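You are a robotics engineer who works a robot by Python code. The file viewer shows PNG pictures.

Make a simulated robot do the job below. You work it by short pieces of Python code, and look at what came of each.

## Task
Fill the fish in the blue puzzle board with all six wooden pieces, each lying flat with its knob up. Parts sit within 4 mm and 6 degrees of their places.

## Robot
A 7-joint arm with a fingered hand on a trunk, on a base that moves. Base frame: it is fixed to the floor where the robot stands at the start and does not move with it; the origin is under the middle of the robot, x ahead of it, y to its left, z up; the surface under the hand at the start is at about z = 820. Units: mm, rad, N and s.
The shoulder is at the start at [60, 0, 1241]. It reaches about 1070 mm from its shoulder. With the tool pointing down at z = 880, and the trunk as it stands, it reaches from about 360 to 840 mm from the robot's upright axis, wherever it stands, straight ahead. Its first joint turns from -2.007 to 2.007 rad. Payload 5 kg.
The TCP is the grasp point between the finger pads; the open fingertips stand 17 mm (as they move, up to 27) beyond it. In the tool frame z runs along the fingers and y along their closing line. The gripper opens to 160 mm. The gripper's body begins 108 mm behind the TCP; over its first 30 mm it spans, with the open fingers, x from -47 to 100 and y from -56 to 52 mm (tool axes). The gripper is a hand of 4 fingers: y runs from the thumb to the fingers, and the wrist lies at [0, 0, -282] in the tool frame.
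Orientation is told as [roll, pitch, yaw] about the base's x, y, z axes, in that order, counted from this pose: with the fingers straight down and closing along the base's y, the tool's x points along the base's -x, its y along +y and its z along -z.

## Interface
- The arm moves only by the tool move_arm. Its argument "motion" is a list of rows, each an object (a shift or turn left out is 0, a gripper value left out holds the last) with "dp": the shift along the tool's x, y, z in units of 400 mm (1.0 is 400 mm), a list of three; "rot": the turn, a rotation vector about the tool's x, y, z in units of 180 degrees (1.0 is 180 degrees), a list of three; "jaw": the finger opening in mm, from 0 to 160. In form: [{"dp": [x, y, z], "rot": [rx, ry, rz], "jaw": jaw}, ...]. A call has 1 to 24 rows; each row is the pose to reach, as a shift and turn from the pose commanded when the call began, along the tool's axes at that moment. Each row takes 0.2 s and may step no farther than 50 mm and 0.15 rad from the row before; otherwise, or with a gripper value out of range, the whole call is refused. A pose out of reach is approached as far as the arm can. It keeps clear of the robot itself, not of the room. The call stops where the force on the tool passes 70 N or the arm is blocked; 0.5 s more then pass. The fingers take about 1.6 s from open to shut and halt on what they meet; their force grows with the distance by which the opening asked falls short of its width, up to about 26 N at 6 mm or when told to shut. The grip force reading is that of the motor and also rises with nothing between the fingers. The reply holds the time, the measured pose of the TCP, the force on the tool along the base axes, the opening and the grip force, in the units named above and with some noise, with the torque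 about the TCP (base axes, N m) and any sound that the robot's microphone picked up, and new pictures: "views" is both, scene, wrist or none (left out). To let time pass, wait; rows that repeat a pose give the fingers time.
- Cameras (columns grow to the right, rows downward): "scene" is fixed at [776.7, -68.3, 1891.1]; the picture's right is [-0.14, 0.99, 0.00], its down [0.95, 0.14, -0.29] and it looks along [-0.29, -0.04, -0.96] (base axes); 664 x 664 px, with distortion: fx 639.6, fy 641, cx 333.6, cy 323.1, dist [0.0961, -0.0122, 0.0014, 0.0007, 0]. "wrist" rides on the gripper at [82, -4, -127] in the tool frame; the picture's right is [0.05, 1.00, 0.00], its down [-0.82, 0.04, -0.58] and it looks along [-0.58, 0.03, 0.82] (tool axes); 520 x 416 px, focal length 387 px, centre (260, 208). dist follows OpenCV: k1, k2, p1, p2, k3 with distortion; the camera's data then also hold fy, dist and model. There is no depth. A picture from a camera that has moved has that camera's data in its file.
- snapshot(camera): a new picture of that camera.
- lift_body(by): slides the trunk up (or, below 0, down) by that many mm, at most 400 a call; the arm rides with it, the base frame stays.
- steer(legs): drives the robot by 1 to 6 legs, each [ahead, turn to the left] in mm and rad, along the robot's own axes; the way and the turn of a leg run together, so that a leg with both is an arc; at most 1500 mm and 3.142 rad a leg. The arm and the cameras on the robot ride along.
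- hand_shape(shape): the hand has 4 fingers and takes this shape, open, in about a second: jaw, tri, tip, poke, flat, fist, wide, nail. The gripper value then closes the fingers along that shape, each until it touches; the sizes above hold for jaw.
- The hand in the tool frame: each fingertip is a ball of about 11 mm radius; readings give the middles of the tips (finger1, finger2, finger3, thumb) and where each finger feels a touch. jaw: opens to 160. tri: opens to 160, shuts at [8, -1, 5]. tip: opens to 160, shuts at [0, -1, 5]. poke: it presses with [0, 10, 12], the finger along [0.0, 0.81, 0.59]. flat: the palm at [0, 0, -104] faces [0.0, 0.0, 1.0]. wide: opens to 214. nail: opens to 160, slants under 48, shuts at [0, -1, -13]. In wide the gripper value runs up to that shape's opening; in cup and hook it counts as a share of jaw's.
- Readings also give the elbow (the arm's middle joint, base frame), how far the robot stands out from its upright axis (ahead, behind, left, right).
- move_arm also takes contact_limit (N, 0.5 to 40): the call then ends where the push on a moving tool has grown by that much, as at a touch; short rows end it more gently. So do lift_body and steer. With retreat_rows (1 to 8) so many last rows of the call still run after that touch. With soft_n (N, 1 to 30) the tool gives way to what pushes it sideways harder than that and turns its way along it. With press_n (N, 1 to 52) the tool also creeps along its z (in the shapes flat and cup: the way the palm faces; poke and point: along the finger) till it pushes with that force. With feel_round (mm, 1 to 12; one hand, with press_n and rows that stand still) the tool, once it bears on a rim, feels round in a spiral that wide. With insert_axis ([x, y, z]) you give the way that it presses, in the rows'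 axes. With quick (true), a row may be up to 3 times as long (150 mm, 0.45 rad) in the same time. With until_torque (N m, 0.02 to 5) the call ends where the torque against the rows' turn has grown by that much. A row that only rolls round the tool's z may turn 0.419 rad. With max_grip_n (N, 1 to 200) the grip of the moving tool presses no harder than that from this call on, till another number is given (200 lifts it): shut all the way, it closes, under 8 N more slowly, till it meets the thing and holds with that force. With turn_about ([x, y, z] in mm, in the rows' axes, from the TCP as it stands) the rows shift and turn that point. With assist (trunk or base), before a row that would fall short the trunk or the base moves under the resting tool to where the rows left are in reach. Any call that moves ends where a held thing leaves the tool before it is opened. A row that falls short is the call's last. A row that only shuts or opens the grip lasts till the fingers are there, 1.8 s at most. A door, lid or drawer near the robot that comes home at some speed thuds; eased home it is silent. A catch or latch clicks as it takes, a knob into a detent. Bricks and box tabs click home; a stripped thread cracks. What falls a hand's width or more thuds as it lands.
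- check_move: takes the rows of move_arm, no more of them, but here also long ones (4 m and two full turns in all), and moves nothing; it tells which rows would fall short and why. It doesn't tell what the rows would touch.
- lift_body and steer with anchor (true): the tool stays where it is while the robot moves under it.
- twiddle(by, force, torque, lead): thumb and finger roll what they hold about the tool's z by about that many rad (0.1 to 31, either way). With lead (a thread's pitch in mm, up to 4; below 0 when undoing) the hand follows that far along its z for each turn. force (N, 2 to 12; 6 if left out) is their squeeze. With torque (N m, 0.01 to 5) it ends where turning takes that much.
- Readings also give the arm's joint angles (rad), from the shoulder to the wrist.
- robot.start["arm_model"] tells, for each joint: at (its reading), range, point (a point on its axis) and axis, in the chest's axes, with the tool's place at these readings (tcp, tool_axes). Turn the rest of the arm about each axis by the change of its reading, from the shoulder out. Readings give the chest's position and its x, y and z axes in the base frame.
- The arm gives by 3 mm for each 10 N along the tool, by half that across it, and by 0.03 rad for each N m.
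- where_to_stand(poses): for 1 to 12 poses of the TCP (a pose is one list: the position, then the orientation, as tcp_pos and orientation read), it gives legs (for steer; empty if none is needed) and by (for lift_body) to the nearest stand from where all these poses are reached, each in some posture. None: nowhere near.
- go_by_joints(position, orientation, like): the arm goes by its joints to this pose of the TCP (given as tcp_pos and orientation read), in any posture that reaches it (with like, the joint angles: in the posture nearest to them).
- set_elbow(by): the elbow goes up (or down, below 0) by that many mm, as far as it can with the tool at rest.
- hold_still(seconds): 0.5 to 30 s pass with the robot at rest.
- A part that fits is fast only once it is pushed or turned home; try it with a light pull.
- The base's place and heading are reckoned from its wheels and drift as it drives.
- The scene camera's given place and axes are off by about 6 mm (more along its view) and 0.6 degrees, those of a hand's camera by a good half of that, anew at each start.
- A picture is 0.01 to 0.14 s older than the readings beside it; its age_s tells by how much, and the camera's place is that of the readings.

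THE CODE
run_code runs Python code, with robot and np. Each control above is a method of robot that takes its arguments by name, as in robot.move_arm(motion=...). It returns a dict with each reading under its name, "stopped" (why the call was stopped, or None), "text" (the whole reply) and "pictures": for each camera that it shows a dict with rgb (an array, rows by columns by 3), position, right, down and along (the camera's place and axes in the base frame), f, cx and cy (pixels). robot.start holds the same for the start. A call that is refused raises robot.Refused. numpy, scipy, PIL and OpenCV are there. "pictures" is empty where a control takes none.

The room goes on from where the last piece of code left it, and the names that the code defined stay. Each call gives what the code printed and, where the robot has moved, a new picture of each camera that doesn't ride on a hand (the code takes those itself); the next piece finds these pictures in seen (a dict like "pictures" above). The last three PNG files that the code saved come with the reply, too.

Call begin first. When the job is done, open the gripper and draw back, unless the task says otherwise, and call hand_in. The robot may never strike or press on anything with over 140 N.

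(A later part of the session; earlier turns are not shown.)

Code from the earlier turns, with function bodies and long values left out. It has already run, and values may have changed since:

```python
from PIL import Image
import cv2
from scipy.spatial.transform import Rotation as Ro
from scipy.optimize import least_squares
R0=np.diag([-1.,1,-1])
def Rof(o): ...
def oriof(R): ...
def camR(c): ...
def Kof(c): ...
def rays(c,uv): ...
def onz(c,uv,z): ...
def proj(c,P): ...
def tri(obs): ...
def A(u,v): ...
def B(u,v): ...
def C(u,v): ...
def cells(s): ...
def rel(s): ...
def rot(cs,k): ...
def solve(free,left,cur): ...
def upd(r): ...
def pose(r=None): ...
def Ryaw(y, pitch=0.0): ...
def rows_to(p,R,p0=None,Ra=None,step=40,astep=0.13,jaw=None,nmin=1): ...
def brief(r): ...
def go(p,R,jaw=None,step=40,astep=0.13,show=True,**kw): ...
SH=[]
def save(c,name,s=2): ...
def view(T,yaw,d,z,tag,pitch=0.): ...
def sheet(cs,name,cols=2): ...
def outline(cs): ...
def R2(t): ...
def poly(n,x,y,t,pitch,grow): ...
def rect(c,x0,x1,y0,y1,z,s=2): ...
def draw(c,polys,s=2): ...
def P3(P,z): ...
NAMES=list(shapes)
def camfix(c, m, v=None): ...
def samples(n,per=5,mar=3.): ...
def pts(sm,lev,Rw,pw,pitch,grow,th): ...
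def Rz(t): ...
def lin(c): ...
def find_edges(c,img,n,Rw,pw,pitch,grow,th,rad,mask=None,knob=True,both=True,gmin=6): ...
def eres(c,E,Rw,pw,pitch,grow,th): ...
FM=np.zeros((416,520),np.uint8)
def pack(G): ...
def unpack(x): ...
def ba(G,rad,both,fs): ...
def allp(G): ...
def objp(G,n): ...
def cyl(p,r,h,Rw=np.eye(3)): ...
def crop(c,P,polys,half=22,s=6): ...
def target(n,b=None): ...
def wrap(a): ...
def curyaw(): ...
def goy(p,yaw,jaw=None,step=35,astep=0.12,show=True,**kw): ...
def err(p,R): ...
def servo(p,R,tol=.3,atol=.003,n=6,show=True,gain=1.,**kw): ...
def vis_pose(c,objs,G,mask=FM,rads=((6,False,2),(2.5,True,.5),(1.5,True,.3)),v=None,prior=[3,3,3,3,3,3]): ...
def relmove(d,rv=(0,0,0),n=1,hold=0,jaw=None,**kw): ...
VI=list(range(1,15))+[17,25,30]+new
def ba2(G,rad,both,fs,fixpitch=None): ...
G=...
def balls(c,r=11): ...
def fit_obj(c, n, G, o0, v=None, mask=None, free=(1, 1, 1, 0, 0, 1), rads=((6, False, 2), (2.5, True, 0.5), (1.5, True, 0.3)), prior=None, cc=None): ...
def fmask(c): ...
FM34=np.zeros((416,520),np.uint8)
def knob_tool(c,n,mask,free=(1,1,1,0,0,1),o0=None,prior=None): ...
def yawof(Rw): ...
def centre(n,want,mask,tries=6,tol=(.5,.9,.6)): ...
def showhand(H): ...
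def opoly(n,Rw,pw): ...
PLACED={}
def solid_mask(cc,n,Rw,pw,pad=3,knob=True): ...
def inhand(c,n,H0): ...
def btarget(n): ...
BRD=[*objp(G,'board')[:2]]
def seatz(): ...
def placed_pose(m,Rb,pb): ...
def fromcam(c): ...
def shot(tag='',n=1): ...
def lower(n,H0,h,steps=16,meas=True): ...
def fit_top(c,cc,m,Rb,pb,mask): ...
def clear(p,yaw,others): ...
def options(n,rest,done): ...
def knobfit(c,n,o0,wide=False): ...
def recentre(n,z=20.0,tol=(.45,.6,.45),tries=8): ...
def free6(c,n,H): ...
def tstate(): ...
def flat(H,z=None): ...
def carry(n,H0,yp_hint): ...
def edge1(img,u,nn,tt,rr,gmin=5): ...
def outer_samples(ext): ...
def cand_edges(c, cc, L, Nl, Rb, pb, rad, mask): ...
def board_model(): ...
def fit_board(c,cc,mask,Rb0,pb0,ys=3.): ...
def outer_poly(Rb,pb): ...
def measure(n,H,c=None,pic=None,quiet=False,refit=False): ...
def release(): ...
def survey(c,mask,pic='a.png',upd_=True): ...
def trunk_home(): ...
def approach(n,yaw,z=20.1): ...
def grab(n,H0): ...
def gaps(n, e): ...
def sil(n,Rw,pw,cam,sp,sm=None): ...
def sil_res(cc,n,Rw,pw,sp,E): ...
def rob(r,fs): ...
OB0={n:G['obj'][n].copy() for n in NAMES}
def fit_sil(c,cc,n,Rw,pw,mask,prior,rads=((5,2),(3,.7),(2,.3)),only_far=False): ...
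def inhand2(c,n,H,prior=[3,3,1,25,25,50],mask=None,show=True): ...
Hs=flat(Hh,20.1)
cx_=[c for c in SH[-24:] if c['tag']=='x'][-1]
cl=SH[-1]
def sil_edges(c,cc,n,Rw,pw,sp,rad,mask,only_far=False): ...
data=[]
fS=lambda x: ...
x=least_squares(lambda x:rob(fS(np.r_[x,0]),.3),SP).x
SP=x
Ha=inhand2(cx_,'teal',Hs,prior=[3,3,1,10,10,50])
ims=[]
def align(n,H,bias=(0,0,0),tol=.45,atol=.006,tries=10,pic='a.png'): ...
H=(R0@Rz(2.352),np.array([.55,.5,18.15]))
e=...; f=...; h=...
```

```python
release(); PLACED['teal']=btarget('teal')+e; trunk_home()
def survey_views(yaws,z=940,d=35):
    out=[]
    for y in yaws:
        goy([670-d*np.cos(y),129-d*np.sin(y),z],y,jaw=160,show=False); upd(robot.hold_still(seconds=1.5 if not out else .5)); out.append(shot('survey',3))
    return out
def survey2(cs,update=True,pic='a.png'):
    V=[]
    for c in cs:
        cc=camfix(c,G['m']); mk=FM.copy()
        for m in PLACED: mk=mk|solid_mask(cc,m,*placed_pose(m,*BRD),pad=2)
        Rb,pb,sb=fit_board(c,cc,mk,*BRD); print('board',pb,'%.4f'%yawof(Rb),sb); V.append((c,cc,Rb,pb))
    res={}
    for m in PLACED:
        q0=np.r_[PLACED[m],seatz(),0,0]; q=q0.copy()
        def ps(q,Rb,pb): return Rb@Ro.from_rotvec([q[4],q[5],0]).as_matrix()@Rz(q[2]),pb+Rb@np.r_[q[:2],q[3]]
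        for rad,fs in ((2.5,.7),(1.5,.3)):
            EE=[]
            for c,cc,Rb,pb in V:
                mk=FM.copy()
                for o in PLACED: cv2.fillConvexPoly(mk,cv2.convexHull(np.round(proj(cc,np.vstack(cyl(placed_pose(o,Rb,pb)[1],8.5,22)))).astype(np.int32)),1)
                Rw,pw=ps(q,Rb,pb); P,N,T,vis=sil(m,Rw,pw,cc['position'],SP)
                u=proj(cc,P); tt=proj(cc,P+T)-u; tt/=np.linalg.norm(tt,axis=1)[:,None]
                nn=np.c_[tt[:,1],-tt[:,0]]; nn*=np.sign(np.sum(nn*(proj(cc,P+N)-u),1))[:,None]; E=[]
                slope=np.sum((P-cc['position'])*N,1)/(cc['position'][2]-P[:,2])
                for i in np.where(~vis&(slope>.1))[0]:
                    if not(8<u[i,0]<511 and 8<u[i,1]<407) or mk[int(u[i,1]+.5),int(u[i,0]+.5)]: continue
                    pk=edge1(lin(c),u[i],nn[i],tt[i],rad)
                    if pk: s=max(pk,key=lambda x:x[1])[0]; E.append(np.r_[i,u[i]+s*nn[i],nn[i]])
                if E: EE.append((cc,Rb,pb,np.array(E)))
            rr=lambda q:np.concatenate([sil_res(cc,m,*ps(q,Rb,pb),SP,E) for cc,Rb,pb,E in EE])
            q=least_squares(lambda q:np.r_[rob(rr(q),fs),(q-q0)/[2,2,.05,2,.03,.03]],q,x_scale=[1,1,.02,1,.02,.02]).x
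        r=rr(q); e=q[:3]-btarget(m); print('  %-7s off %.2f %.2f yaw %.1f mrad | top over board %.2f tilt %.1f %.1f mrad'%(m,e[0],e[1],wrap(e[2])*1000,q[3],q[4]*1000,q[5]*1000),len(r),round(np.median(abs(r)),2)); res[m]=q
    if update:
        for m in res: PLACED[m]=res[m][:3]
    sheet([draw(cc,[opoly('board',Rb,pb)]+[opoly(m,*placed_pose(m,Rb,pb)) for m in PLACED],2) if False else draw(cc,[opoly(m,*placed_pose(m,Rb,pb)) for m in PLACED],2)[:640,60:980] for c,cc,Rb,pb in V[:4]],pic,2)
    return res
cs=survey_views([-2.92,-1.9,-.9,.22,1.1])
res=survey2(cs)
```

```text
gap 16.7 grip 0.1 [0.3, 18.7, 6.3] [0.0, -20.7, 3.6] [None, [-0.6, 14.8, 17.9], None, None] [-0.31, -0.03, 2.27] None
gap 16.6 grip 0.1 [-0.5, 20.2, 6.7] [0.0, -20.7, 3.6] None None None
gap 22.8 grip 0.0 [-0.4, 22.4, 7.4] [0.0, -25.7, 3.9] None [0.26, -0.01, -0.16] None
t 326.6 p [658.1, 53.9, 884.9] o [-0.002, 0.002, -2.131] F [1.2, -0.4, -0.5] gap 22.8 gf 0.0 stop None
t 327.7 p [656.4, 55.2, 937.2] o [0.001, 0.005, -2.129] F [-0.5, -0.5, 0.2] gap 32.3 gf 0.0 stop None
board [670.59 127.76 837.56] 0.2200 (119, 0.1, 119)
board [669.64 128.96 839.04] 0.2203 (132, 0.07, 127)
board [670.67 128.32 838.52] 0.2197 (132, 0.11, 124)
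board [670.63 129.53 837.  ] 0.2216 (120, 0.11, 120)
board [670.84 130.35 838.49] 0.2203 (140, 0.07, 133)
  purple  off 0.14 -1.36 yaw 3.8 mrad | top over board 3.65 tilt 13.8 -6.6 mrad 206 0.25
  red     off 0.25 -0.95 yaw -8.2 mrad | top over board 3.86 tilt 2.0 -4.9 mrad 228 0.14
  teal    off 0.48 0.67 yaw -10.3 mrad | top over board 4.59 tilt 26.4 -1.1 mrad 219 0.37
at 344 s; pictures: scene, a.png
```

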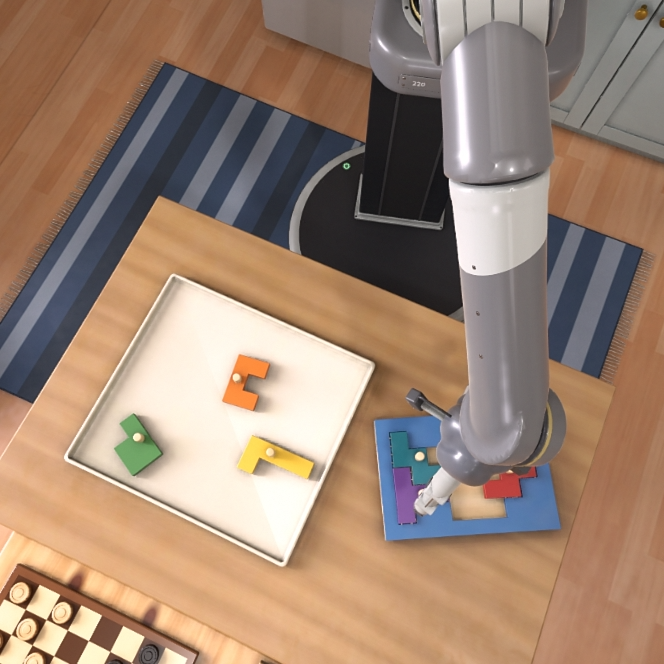

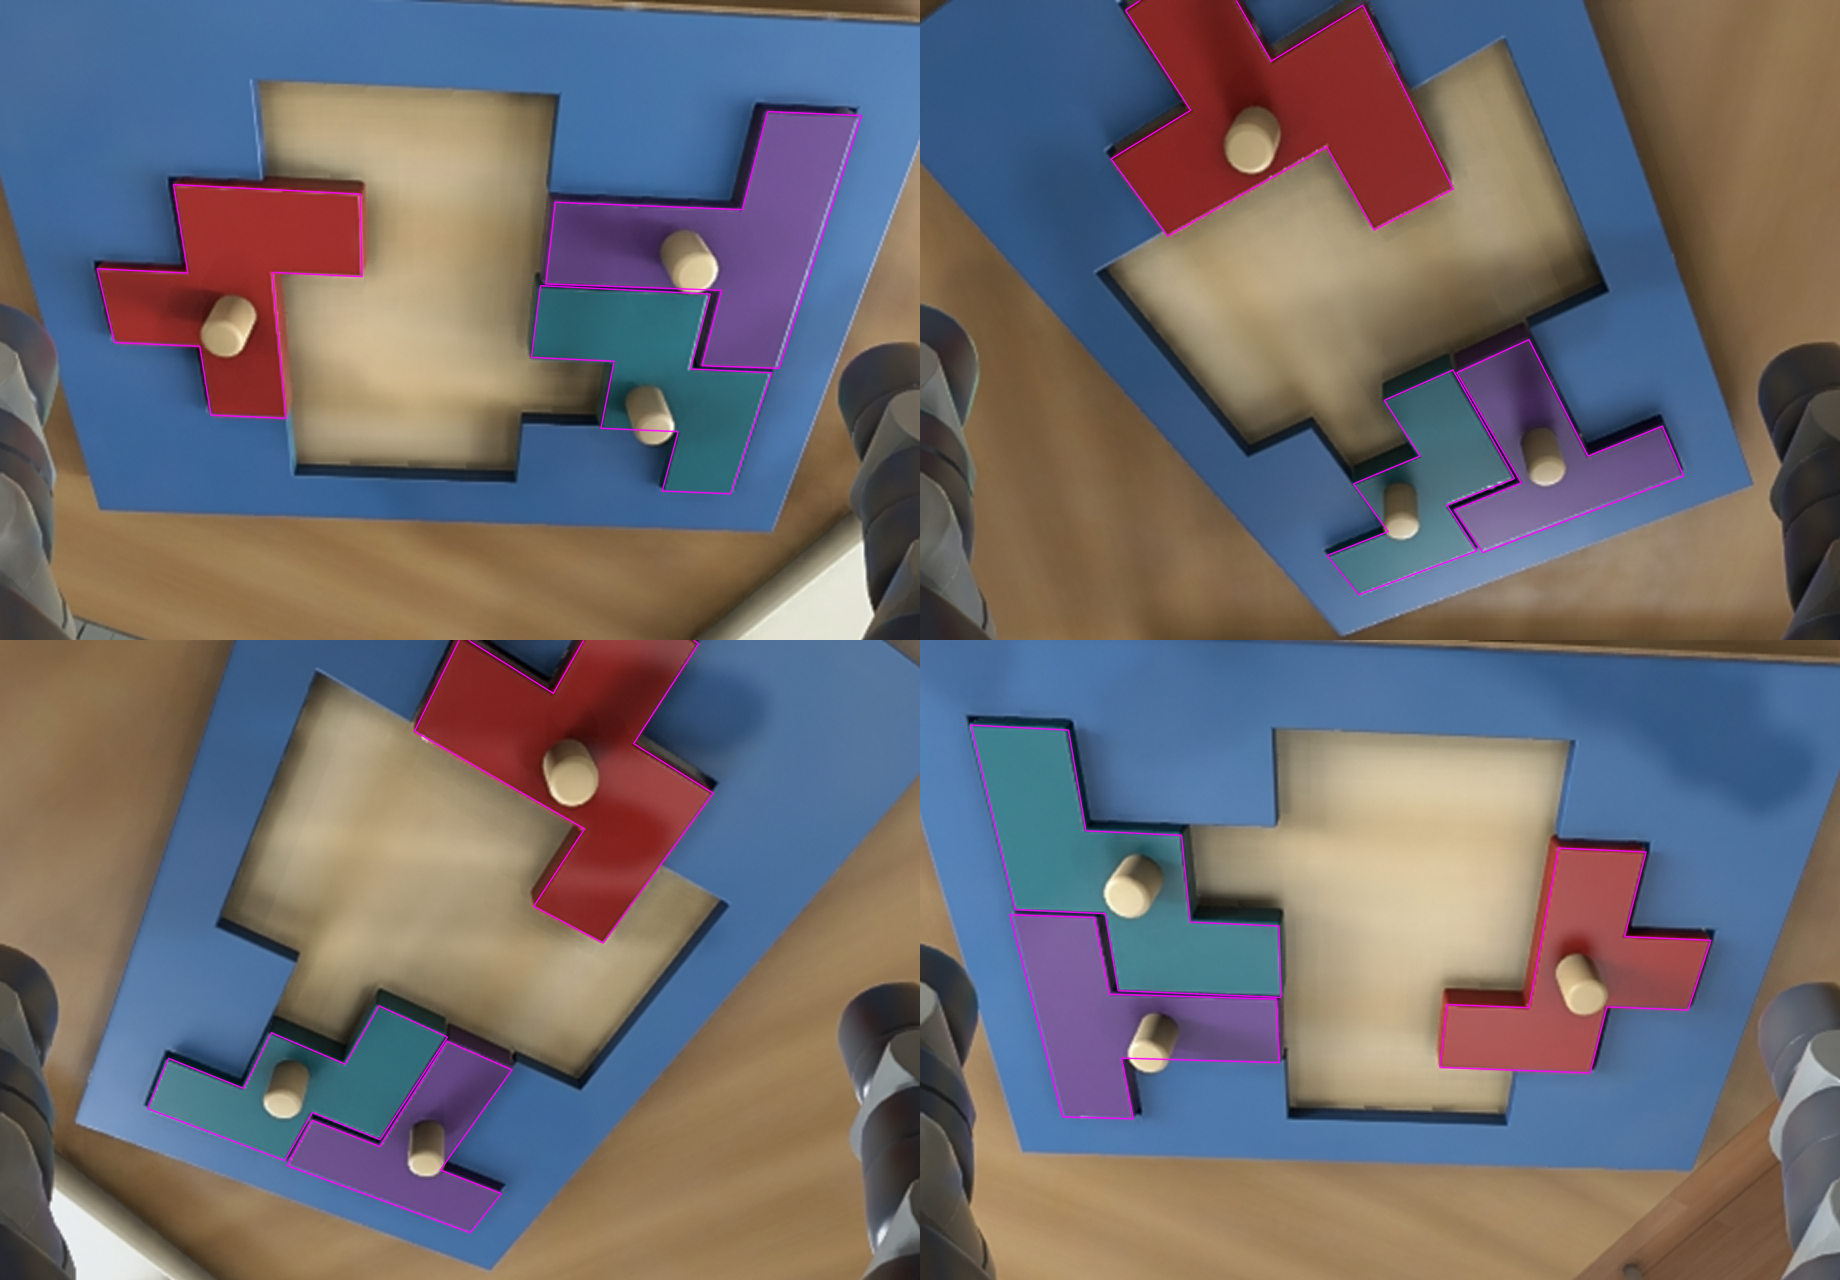

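```python
def knobfit(c,n,o0,wide=False):
    cc=camfix(c,G['m'])
    Rw,pw,st=fit_obj(c,n,G,o0,mask=FM34,prior=[10,10,.6,50,50,100.],rads=((8,False,3),(4,False,1.5)))
    Rw,pw,st=fit_sil(c,cc,n,Rw,pw,FM34,[3,3,3,2,2,50],rads=((3.5,1),(2.5,.5),(2,.3)))
    return c['R'].T@(pw-c['tcp']),Rw,pw,st
def free6(c,n,H): return inhand2(c,n,H,prior=[3,3,1.5,20,20,50])
def approach(n,yaw,z=19.4):
    o=G['obj'][n]; p=pose()[0]
    if p[2]<925: goy([p[0],p[1],935],curyaw())
    trunk_home()
    goy([o[0],o[1],935],yaw,jaw=34); upd(robot.hold_still(seconds=1))
    goy([o[0],o[1],878],yaw,step=20)
    o0=objp(G,n)[:2]
    for i in range(4):
        c=shot('grasp',2); k,Rw,pw,st=knobfit(c,n,o0,True); print('  knob in tool',k,'pw',pw,'%.4f'%yawof(Rw),st)
        e=c['R']@(k-[0,-.6,0]); e[2]=0
        if abs(e).max()<.7: break
        relmove(e*.8)
    upd(robot.lift_body(by=-float(k[2]-22.5)))
    for i in range(7):
        c=shot('grasp',2); k,Rw,pw,st=knobfit(c,n,o0,True); print('  knob in tool',k,st)
        e=k-[0,-.6,0]; e[2]=0
        if (abs(e[:2])<[.5,.7]).all() or i==6: break
        relmove(c['R']@e*.55)
    upd(robot.lift_body(by=-float(k[2]-z)))
    c=shot('grasp',2); k,Rw,pw,st=knobfit(c,n,o0,True); print('  knob in tool',k,st); tstate()
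    cc=camfix(c,G['m']); Image.fromarray(draw(cc,[opoly(n,Rw,pw)]+cyl(pw,6.3,18),2)).save('a.png')
    return (c['R'].T@Rw,k)
H0=approach('yellow',-0.699)
```

```text
t 347.6 p [687.3, -177.8, 933.8] o [0.002, 0.007, -0.7] F [0.0, -0.2, 0.0] gap 34.9 gf 0.0 stop None
t 349.8 p [688.3, -180.7, 875.9] o [-0.003, 0.001, -0.696] F [0.2, -0.3, 0.8] gap 34.9 gf 0.0 stop None
  knob in tool [ 2.07  2.2  44.1 ] pw [ 687.86 -177.33  832.15] -0.3258 (70, 0.93, 23)
  knob in tool [ 3.22 -3.1  37.95] pw [ 683.03 -178.08  838.83] -0.3286 (64, 0.66, 27)
  knob in tool [-2.8   2.19 45.23] pw [ 687.68 -177.32  833.39] -0.3277 (66, 0.94, 22)
  knob in tool [ 2.75 -3.31 41.99] pw [ 683.6  -177.99  836.87] -0.2669 (50, 0.43, 26)
  knob in tool [-7.79  3.34 22.82] (44, 0.07, 38)
  knob in tool [-2.8   0.61 23.74] (45, 0.09, 38)
  knob in tool [ 3.01 -2.   23.08] (66, 0.12, 46)
  knob in tool [-2.77  0.85 23.44] (45, 0.08, 39)
  knob in tool [ 1.57 -1.78 23.03] (64, 0.18, 46)
  knob in tool [ 1.08 -1.07 23.88] (64, 0.16, 45)
  knob in tool [-3.33  0.99 23.71] (46, 0.07, 40)
  knob in tool [ 0.43 -0.96 19.62] (59, 0.16, 46)
gap 35.1 grip 0.1 [0.0, 26.6, 5.9] [0.1, -30.3, 4.2] [None, [2.4, 25.3, 18.1], None, None] [0.42, -0.05, 1.4] None
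at 363 s; pictures: scene, a.png
```

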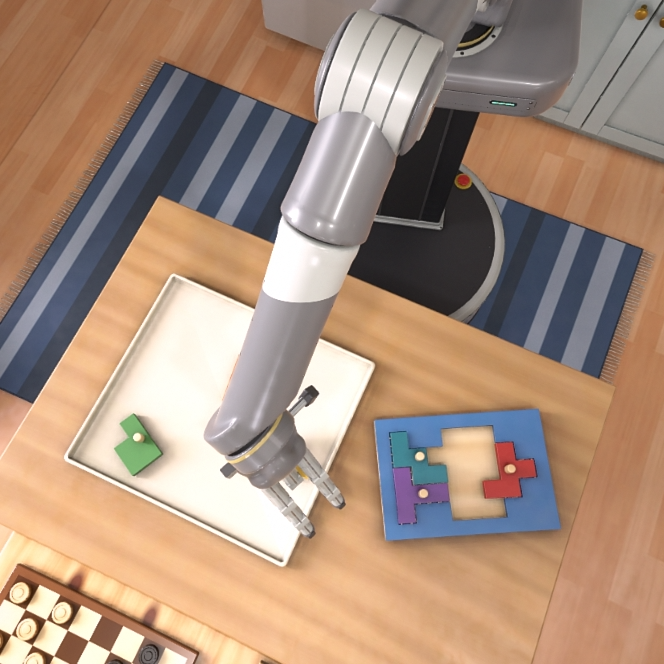

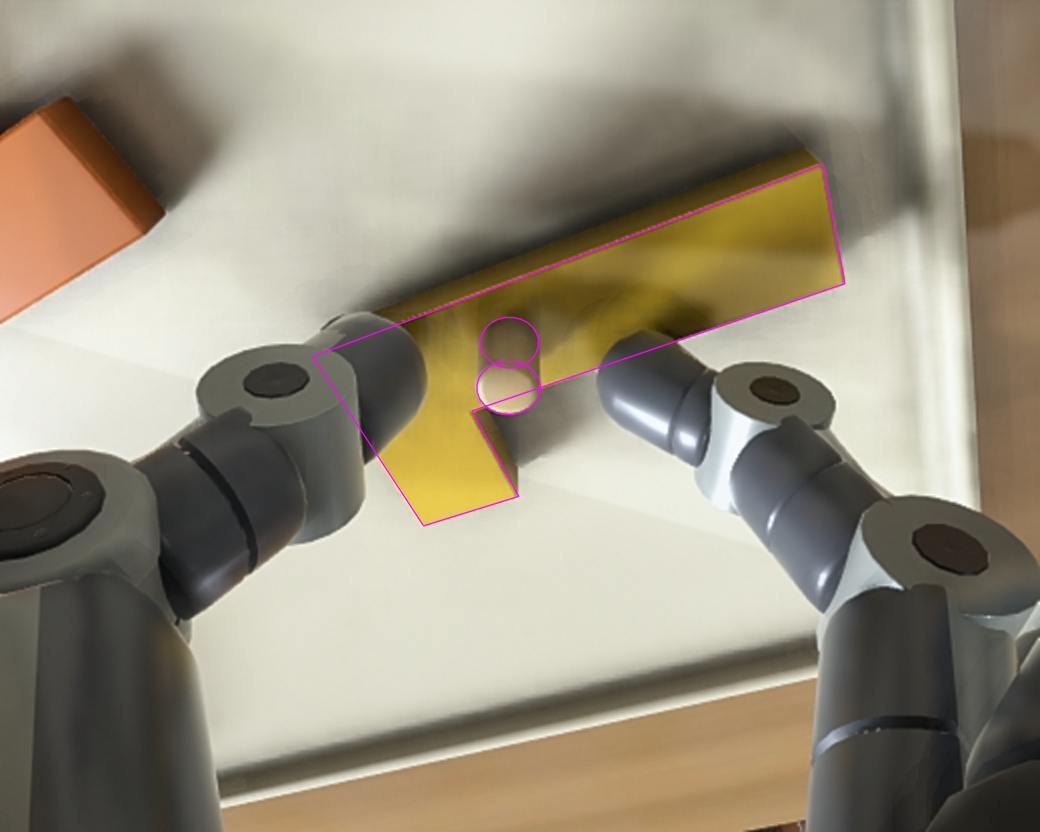

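```python
showhand(H0); Hh=grab('yellow',H0)
```

```text
in hand [ 0.43 -0.96 19.62] yaw 0.4332 tilt [ 0.67 -2.53]
gap 14.1 grip 7.2 [-0.1, 12.6, 4.9] [0.1, -19.7, 2.9] [None, [0.5, 3.6, 4.2], None, [0.0, -8.9, 3.6]] [-0.04, -0.01, -0.3] None
gap 13.4 grip 11.3 [0.3, 11.8, 4.8] [0.3, -17.8, 4.1] [None, [0.0, 4.3, 4.6], None, [0.2, -8.2, 4.2]] [0.24, -0.2, -0.33] None
x in hand [ 0.44 -2.31 20.06] yaw 0.4539 tilt [ 6.02 20.84] (63, 0.06, 62)
gap 13.4 grip 11.2 [0.3, 11.8, 4.8] [0.3, -17.8, 4.1] [None, [0.0, 5.3, 4.6], None, [0.5, -7.7, 4.4]] [0.05, -0.02, -0.37] None
x in hand [ 0.42 -2.43 20.  ] yaw 0.4559 tilt [ 7.58 18.23] (62, 0.07, 62)
gap 13.4 grip 11.2 [0.3, 11.8, 4.8] [0.3, -17.8, 4.1] [None, [0.5, 4.0, 4.6], None, [-0.4, -7.5, 4.2]] [0.48, -0.05, -0.39] None
x in hand [ 0.43 -2.49 19.82] yaw 0.4569 tilt [10.82 19.24] (62, 0.05, 62)
gap 13.4 grip 11.4 [0.3, 11.8, 4.8] [0.3, -17.8, 4.1] [None, [0.3, 4.5, 4.4], None, [-0.4, -7.9, 4.1]] [-0.13, 0.38, -0.72] None
x in hand [ 0.43 -2.38 19.78] yaw 0.4544 tilt [11.66 24.94] (62, 0.03, 62)
gap 13.4 grip 10.7 [0.3, 11.8, 4.8] [0.3, -17.8, 4.1] [None, [0.1, 4.4, 4.1], None, [0.4, -7.9, 3.4]] [0.14, -0.11, -0.24] None
x in hand [ 0.43 -2.37 19.78] yaw 0.4544 tilt [11.49 24.95] (62, 0.04, 62)
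at 373 s; pictures: scene, b.png
```

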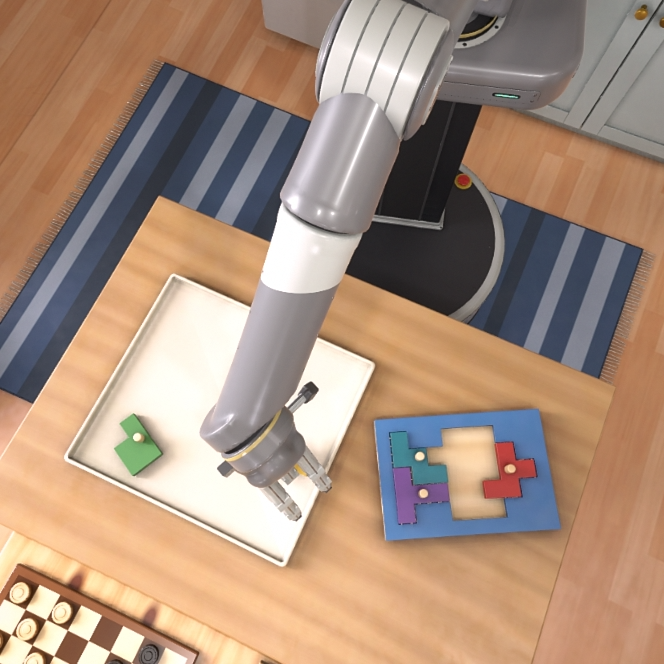

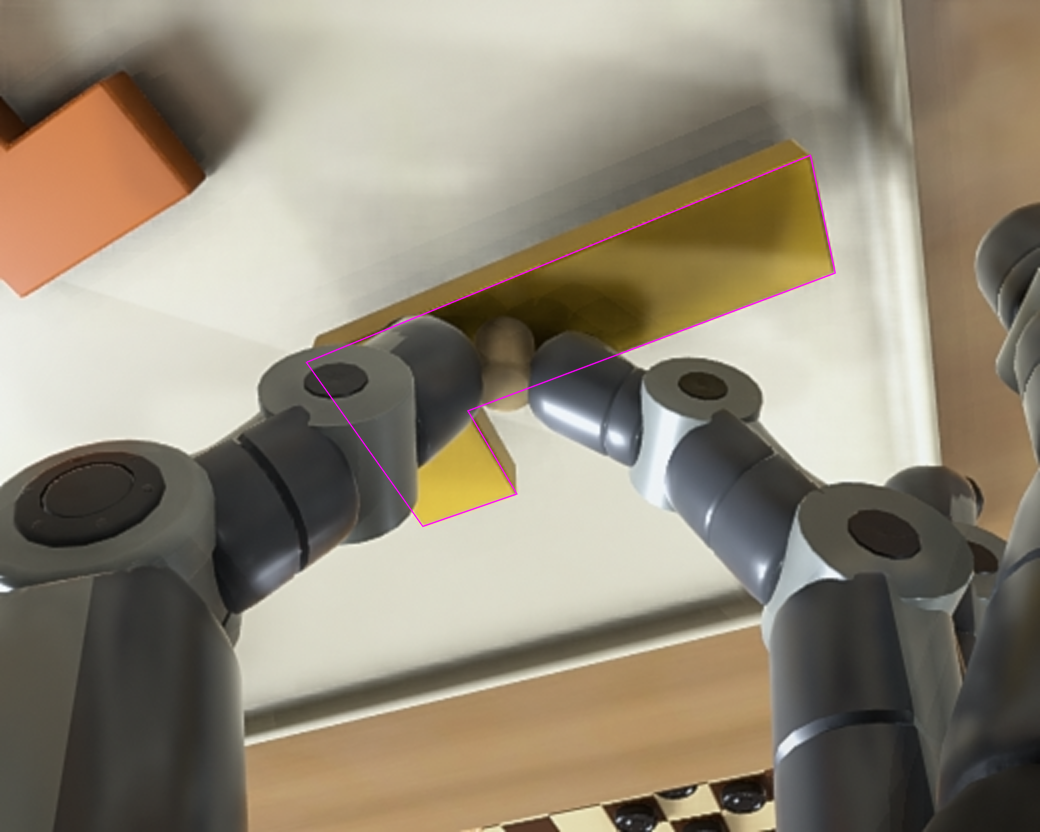

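```python
def carry(n,H,yp_hint,zh=20):
    t=np.r_[BRD[1][:2]+(BRD[0]@np.r_[btarget(n)[:2],0])[:2],yawof(BRD[0])+btarget(n)[2]]
    yp=yp_hint+wrap(t[2]-yawof(R0@H[0])-yp_hint); print('place yaw',yp)
    p=pose()[0]
    r=goy([p[0],p[1],912],curyaw(),step=8)
    if r['stopped']: return False
    Rt=Rz(t[2])@H[0].T; off=Rt@H[1]
    r=goy([t[0]-off[0],t[1]-off[1],912],yp,step=20,astep=.09)
    if r['stopped']: return False
    r=go([t[0]-off[0],t[1]-off[1],G['bd'][0]+zh+11.2-off[2]],Rt,step=8); tstate()
    return not r['stopped']
def tiltnow(H):
    c=SH[-1]; print('  piece tilt in base (mrad)',(c['R']@H[0])[:2,2]*1000)
H=Hh
if carry('yellow',H,-1.79):
    e,h=align('yellow',H,bias=(0,-.2,0),tol=.6); tiltnow(H)
    Hn=inhand2(SH[-1],'yellow',H,prior=[3,3,1,20,20,50]); showhand(H)
    save(draw(camfix(SH[-1],G['m']),[opoly('yellow',SH[-1]['R']@H[0],SH[-1]['tcp']+SH[-1]['R']@H[1])],3)[150:900,400:1350],'b.png',1)
```

```text
place yaw -1.805460774254482
t 374.5 p [688.3, -178.8, 911.9] o [-0.003, 0.0, -0.696] F [-0.1, 0.9, -1.0] gap 13.4 gf 10.6 stop None
t 378.1 p [677.3, 116.6, 913.3] o [0.0, 0.001, -1.799] F [0.1, -0.8, 0.3] gap 13.4 gf 11.1 stop None
t 379.3 p [672.9, 112.4, 888.2] o [0.022, -0.01, -1.815] F [0.1, -0.4, -0.6] gap 13.4 gf 11.2 stop None
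gap 13.4 grip 11.2 [0.3, 11.8, 4.8] [0.3, -17.8, 4.1] [None, [-0.3, 4.6, 4.3], None, [-0.1, -7.7, 4.1]] None None
 off -2.82 -1.78  yaw -8.8 mrad  bottom over board top 20.45 | board [669.56 128.98 837.65] 0.2193 (72, 0.05, 72)
 off -1.54 -0.28  yaw 0.2 mrad  bottom over board top 20.04 | board [670.38 129.97 837.86] 0.2184 (71, 0.07, 71)
 off -1.52 -0.28  yaw 0.1 mrad  bottom over board top 20.12 | board [670.38 129.97 837.88] 0.2184 (71, 0.06, 71)
 off 0.78 0.67  yaw -0.1 mrad  bottom over board top 20.09 | board [670.33 129.44 838.9 ] 0.2182 (73, 0.05, 73)
 off -0.27 -0.23  yaw -0.2 mrad  bottom over board top 20.40 | board [670.18 128.7  836.78] 0.2196 (70, 0.05, 70)
  gaps {'board': 1.15, 'purple': 2.71, 'teal': 0.61}
  piece tilt in base (mrad) [ 1.69 -1.93]
hover in hand [ 0.61 -2.65 19.36] yaw 0.4599 tilt [5.05 6.4 ] (62, 0.1, 58)
  in hand [ 0.43 -2.37 19.78] yaw 0.4544 tilt [11.49 24.95]
at 384 s; pictures: scene, a.png, b.png
```

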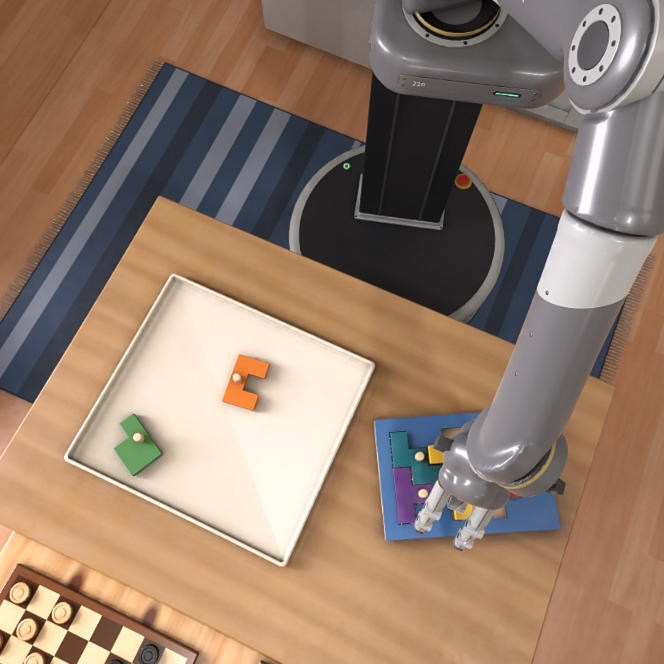

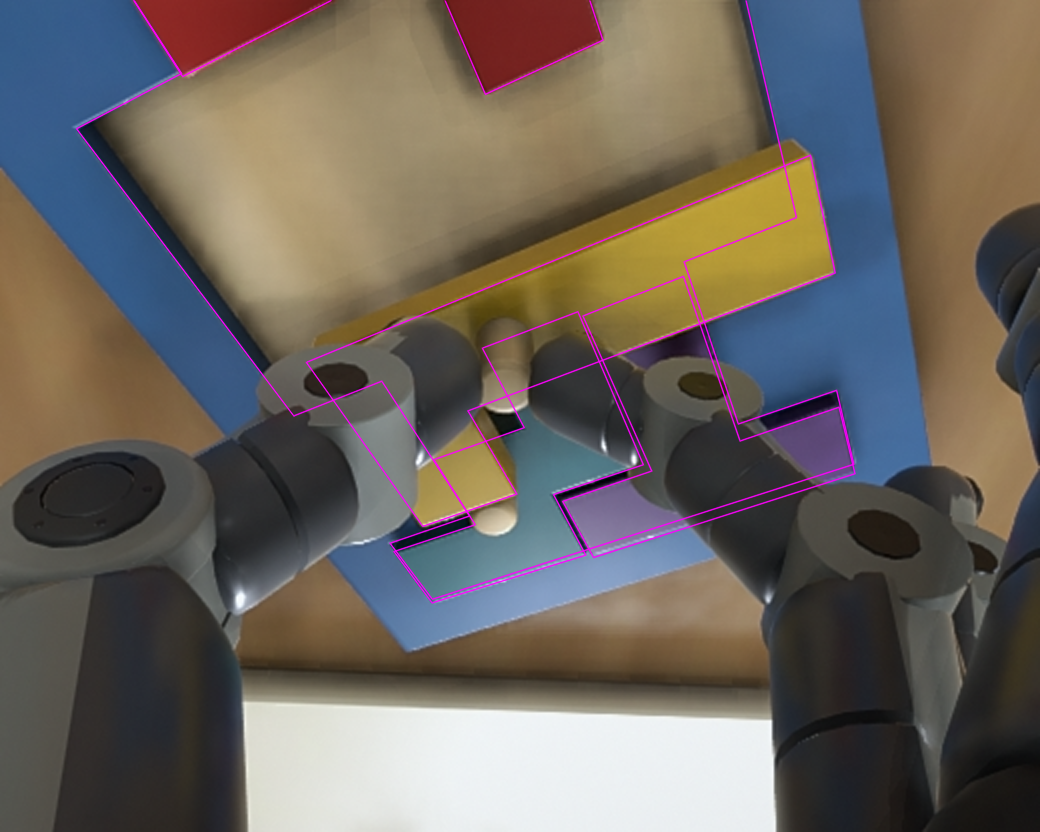

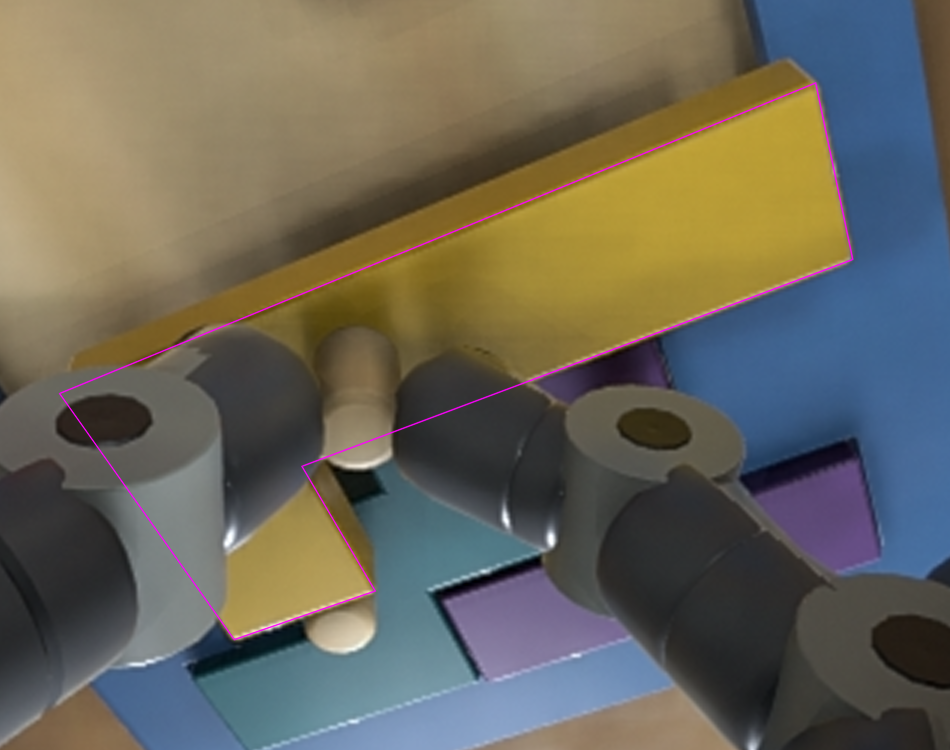

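```python
H=(Ro.from_matrix([Hh[0],Hn[0]]).mean().as_matrix(),(Hh[1]+Hn[1])/2)
r=upd(robot.lift_body(by=-(h-7)))
e,h=align('yellow',H,bias=(.1,.3,0))
if min(gaps('yellow',e).values())>.7:
    h,f=lower('yellow',H,h)
    e,h,Rb,pb=measure('yellow',H,pic='a.png'); tstate()
```

```text
off -0.34 0.20  yaw 2.7 mrad  bottom over board top 7.44 | board [669.78 127.41 838.59] 0.2179 (70, 0.05, 69)
  gaps {'board': 1.13, 'purple': 3.26, 'teal': 0.92}
h 5.4 F [ 0.13  0.08 -0.29] gap 13.4 grip 11.4 
h 3.4 F [ 0.46  0.37 -0.16] gap 13.4 grip 11.2 
h 1.4 F [ 0.29 -0.06 -0.11] gap 13.4 grip 11.0 
h -0.6 F [0.46 0.04 0.08] gap 13.4 grip 11.1 
h -2.6 F [ 0.01  0.36 -0.26] gap 13.4 grip 10.9 
h -4.6 F [0.33 0.23 0.15] gap 13.4 grip 10.8 
h -5.6 F [0.46 0.11 0.01] gap 13.4 grip 11.1 
h -6.6 F [ 0.28 -0.21 -0.35] gap 13.4 grip 11.0 
h -7.6 F [ 0.14 -0.14 -0.05] gap 13.4 grip 11.1 
h -8.6 F [ 0.76 -0.1   2.27] gap 13.4 grip 10.8 
 off 0.13 0.50  yaw 2.5 mrad  bottom over board top -7.00 | board [670.31 128.32 837.78] 0.2184 (65, 0.06, 64)
gap 13.4 grip 11.0 [0.3, 11.8, 4.8] [0.3, -17.8, 4.1] [None, [-0.5, 4.3, 4.4], None, [-0.3, -9.0, 5.3]] [0.45, 0.16, 2.34] None
at 399 s; pictures: scene, a.png
```

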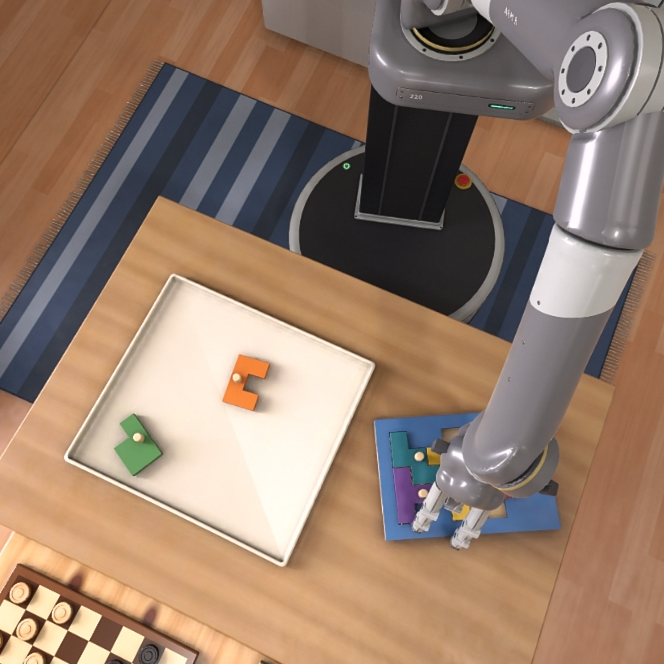

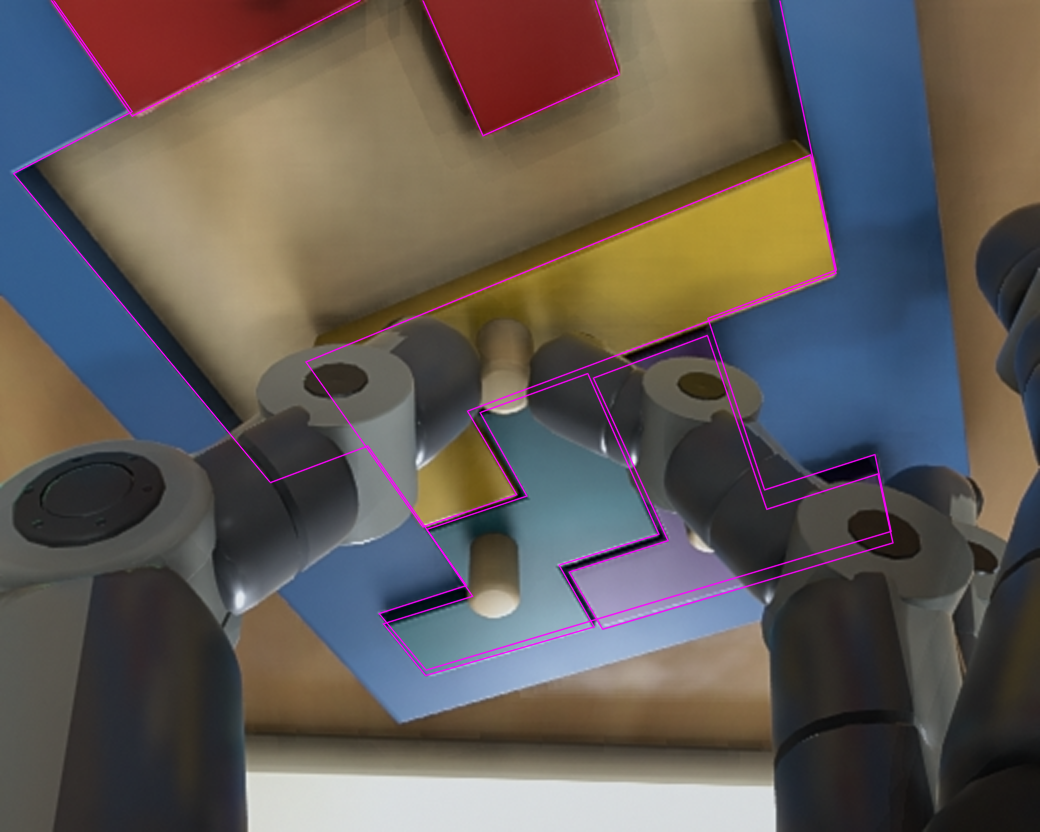

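```python
upd(robot.lift_body(by=2.5))
e,h=align('yellow',H,bias=(.3,-.8,0),tol=.35,atol=.005); tstate()
inhand2(SH[-1],'yellow',H,prior=[3,3,1,20,20,50])
h,f=lower('yellow',H,h)
e,h,Rb,pb=measure('yellow',H,pic='b.png'); tstate()
if h<-6.2:
    release(); PLACED['yellow']=btarget('yellow')+e; trunk_home()
    PLACED['teal']=btarget('teal')+[.45,.2,-.005]
    cs=survey_views([-1.9,-2.92,-1.2,.22,1.1]); res=survey2(cs)
```

```text
off 0.11 0.60  yaw 2.5 mrad  bottom over board top -6.32 | board [671.19 128.66 839.73] 0.2193 (66, 0.06, 65)
 off 0.32 -0.63  yaw 2.8 mrad  bottom over board top -6.11 | board [669.6  128.36 837.71] 0.2199 (66, 0.07, 66)
  gaps {'board': 0.92, 'purple': 2.43, 'teal': 0.09}
gap 13.4 grip 11.6 [0.3, 11.8, 4.8] [0.3, -17.8, 4.1] [None, [-0.3, 4.7, 4.3], None, [0.3, -8.1, 3.9]] [0.16, -0.03, -0.29] None
hover in hand [ 1.02 -2.65 18.57] yaw 0.4586 tilt [22.37 15.88] (62, 0.07, 53)
h -7.1 F [-0.51 -0.3   1.15] gap 13.4 grip 10.8 
h -8.1 F [-0.22  0.09  1.2 ] gap 13.4 grip 11.1 
h -9.1 F [-0.69 -0.14  4.81] gap 13.5 grip 11.2 
 off 0.45 -0.45  yaw 2.6 mrad  bottom over board top -7.11 | board [671.21 129.73 837.18] 0.2190 (64, 0.06, 64)
gap 13.5 grip 10.9 [0.3, 11.8, 4.8] [0.3, -17.8, 4.1] [None, [-0.4, 4.5, 4.0], None, [1.0, -11.6, 5.7]] [-0.53, -0.1, 4.83] None
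gap 15.8 grip 0.1 [0.1, 14.4, 5.0] [0.1, -21.4, 3.6] None [0.04, -0.03, -0.29] None
gap 16.1 grip 0.0 [0.2, 15.1, 5.0] [0.1, -21.4, 3.6] None None None
gap 22.2 grip 0.1 [-0.8, 22.0, 5.2] [0.3, -23.9, 4.1] None [-0.12, -0.27, -0.05] None
t 411.5 p [676.8, 114.6, 896.9] o [0.023, -0.01, -1.807] F [0.1, 0.5, -0.5] gap 22.2 gf 0.1 stop None
t 412.5 p [675.4, 114.5, 949.1] o [0.023, -0.01, -1.807] F [0.1, 0.0, -1.3] gap 32.2 gf 0.1 stop None
board [669.79 128.4  838.51] 0.2197 (125, 0.07, 121)
board [671.23 128.8  837.5 ] 0.2198 (112, 0.12, 112)
board [670.02 129.28 838.56] 0.2218 (123, 0.12, 118)
board [670.92 129.4  837.96] 0.2203 (110, 0.1, 108)
board [669.66 130.34 838.55] 0.2215 (125, 0.05, 119)
  purple  off 0.12 -1.12 yaw -0.5 mrad | top over board 3.71 tilt 11.6 -1.9 mrad 208 0.36
  red     off 0.29 -0.92 yaw -8.0 mrad | top over board 3.86 tilt -0.4 -4.9 mrad 219 0.15
  teal    off -0.19 0.35 yaw 6.0 mrad | top over board 4.52 tilt 10.8 -16.3 mrad 225 0.32
  yellow  off 0.47 -0.40 yaw 11.1 mrad | top over board 4.13 tilt -3.3 -3.9 mrad 217 0.09
at 430 s; pictures: scene, b.png, a.png
```

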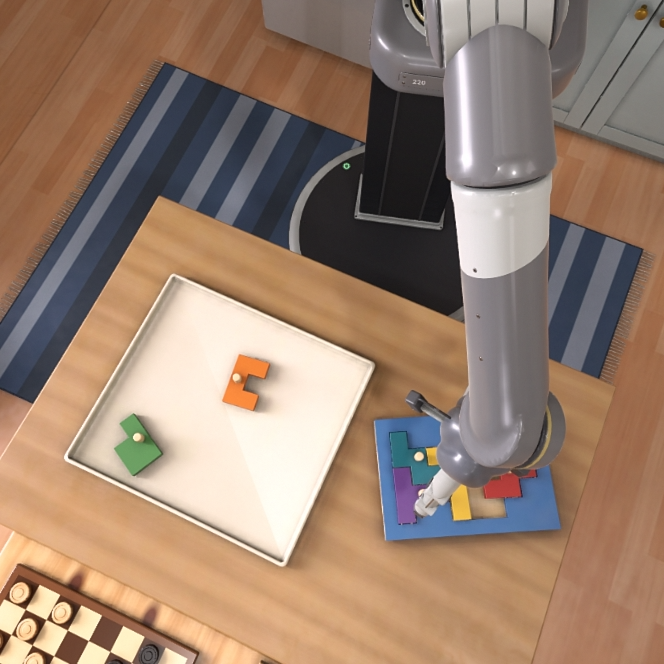

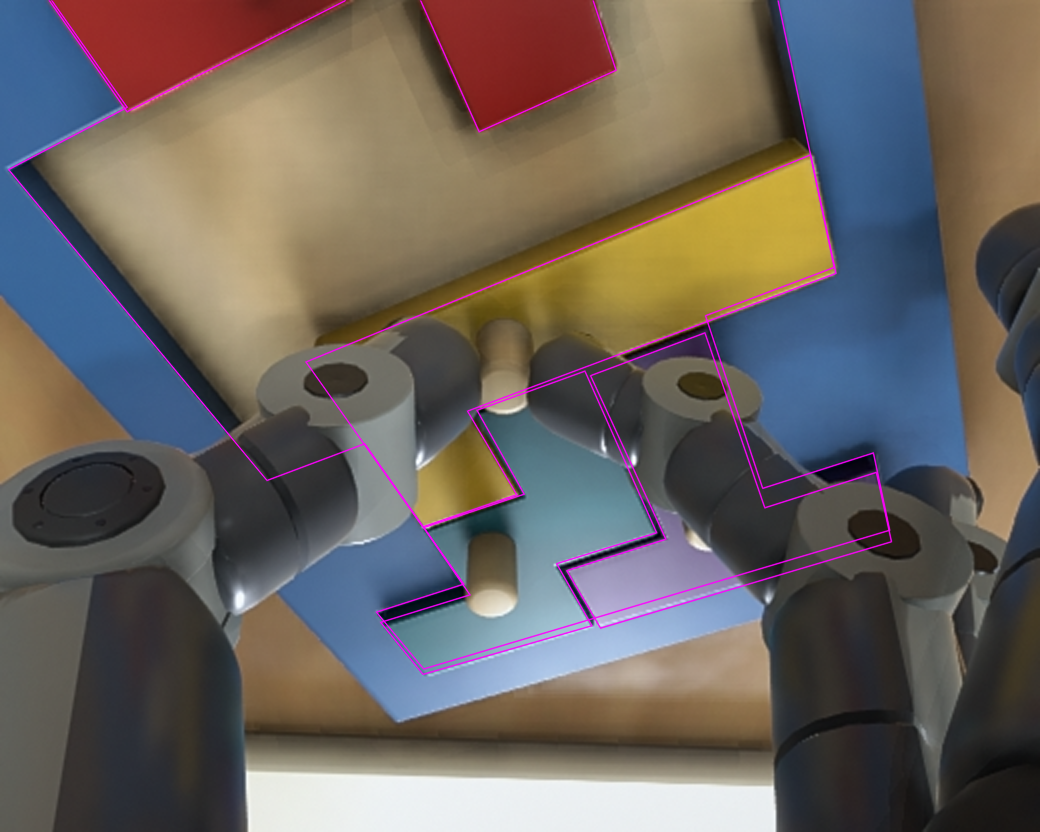

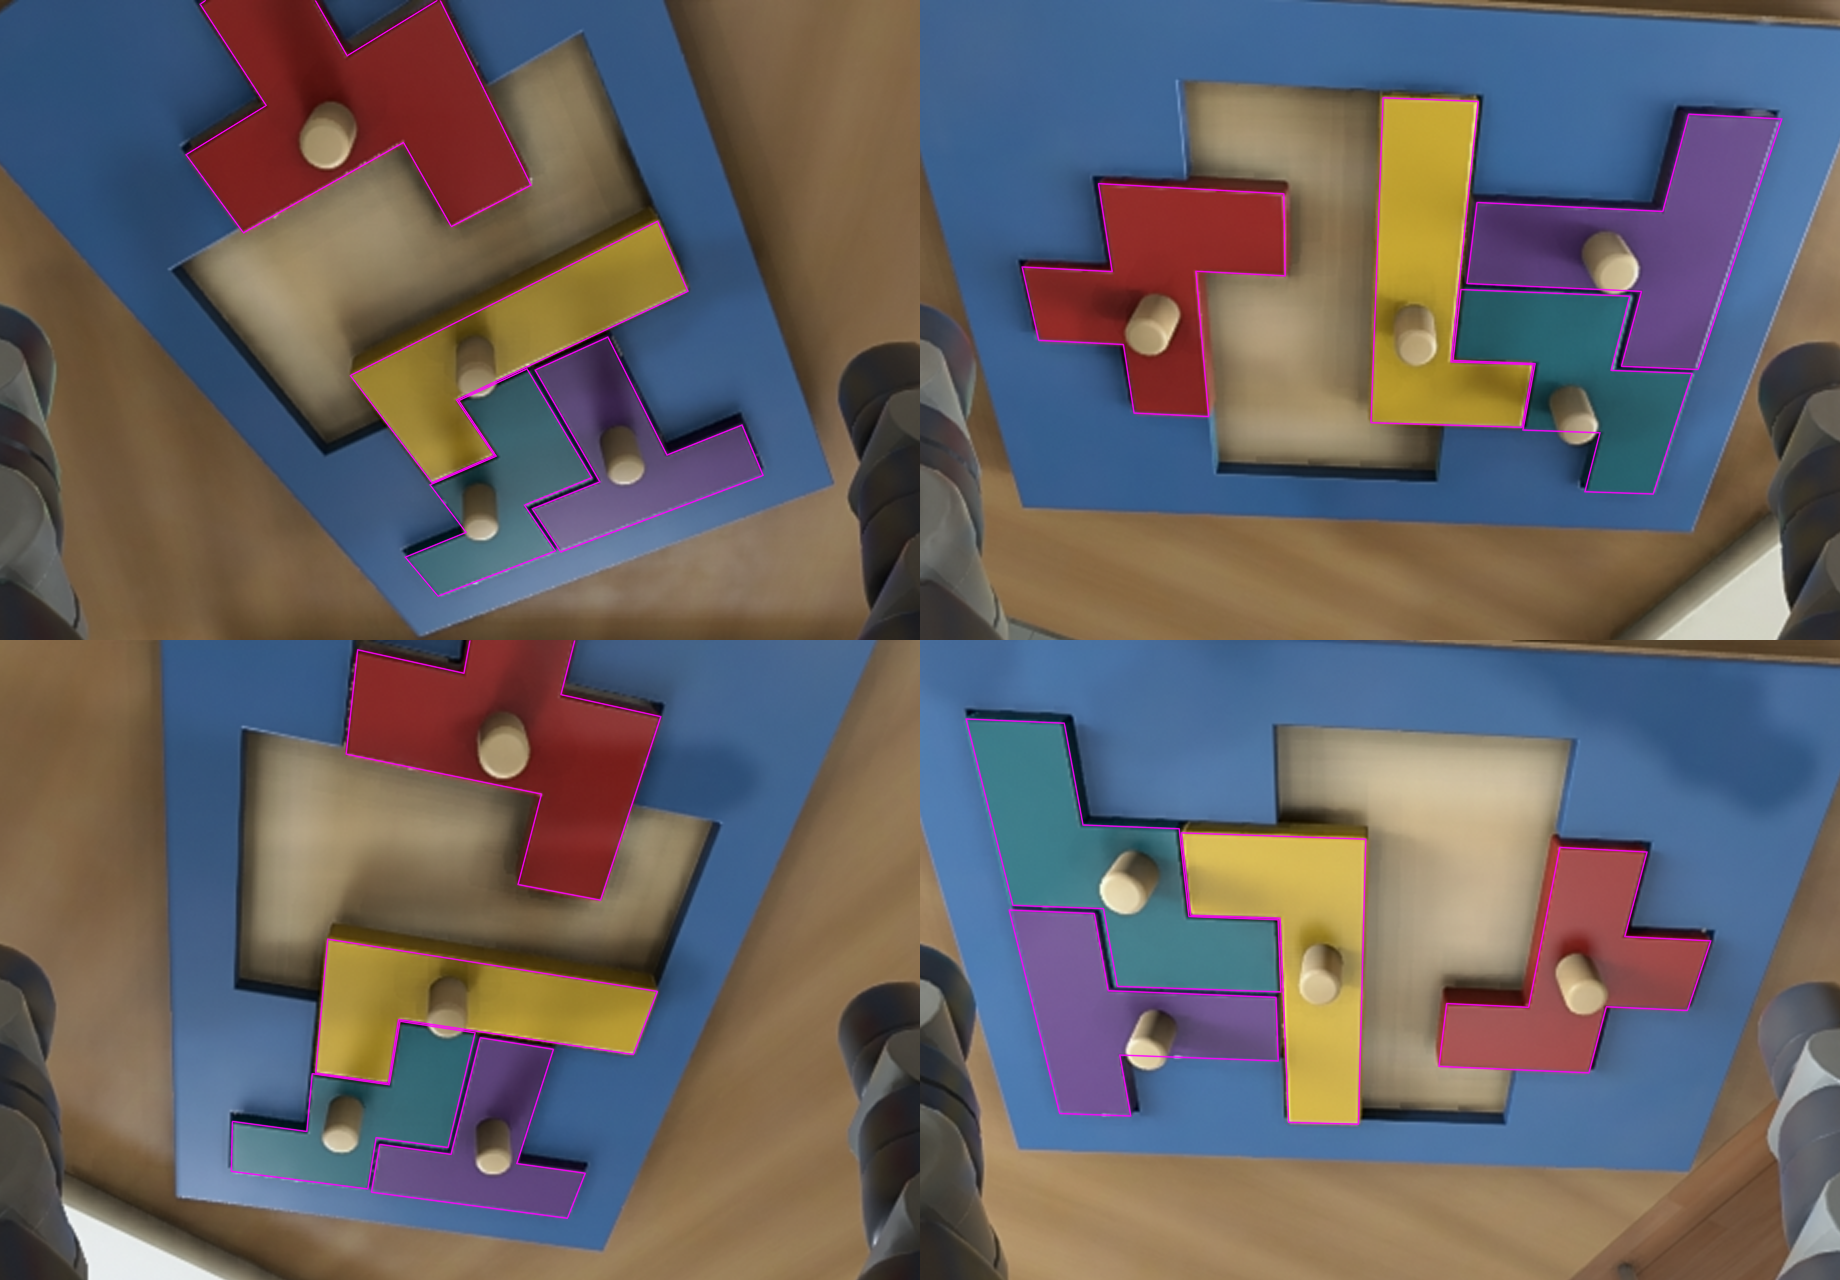

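```python
from scipy.optimize import minimize
def best_bias(n):
    f=lambda x:-(lambda g:-np.log(np.sum(np.exp(-8*np.array(list(g.values())))))/8)(gaps(n,np.r_[x[:2],x[2]/40]))
    r=minimize(f,np.zeros(3),method='Nelder-Mead',options={'initial_simplex':np.r_[np.zeros((1,3)),np.eye(3)*.5],'xatol':.03,'fatol':.005,'maxfev':150})
    b=np.r_[r.x[:2],r.x[2]/40]; print(n,np.round(b,4).tolist(),gaps(n,b)); return b
best_bias('orange'); best_bias('green')
```

```text
orange [0.0306, -0.7394, 0.0108] {'board': 1.26, 'red': 0.98, 'yellow': 0.98}
green [0.3568, -0.0652, -0.0099] {'board': 1.24, 'red': 1.25, 'yellow': 1.73}
at 430 s; pictures: none, as the robot has not moved
```

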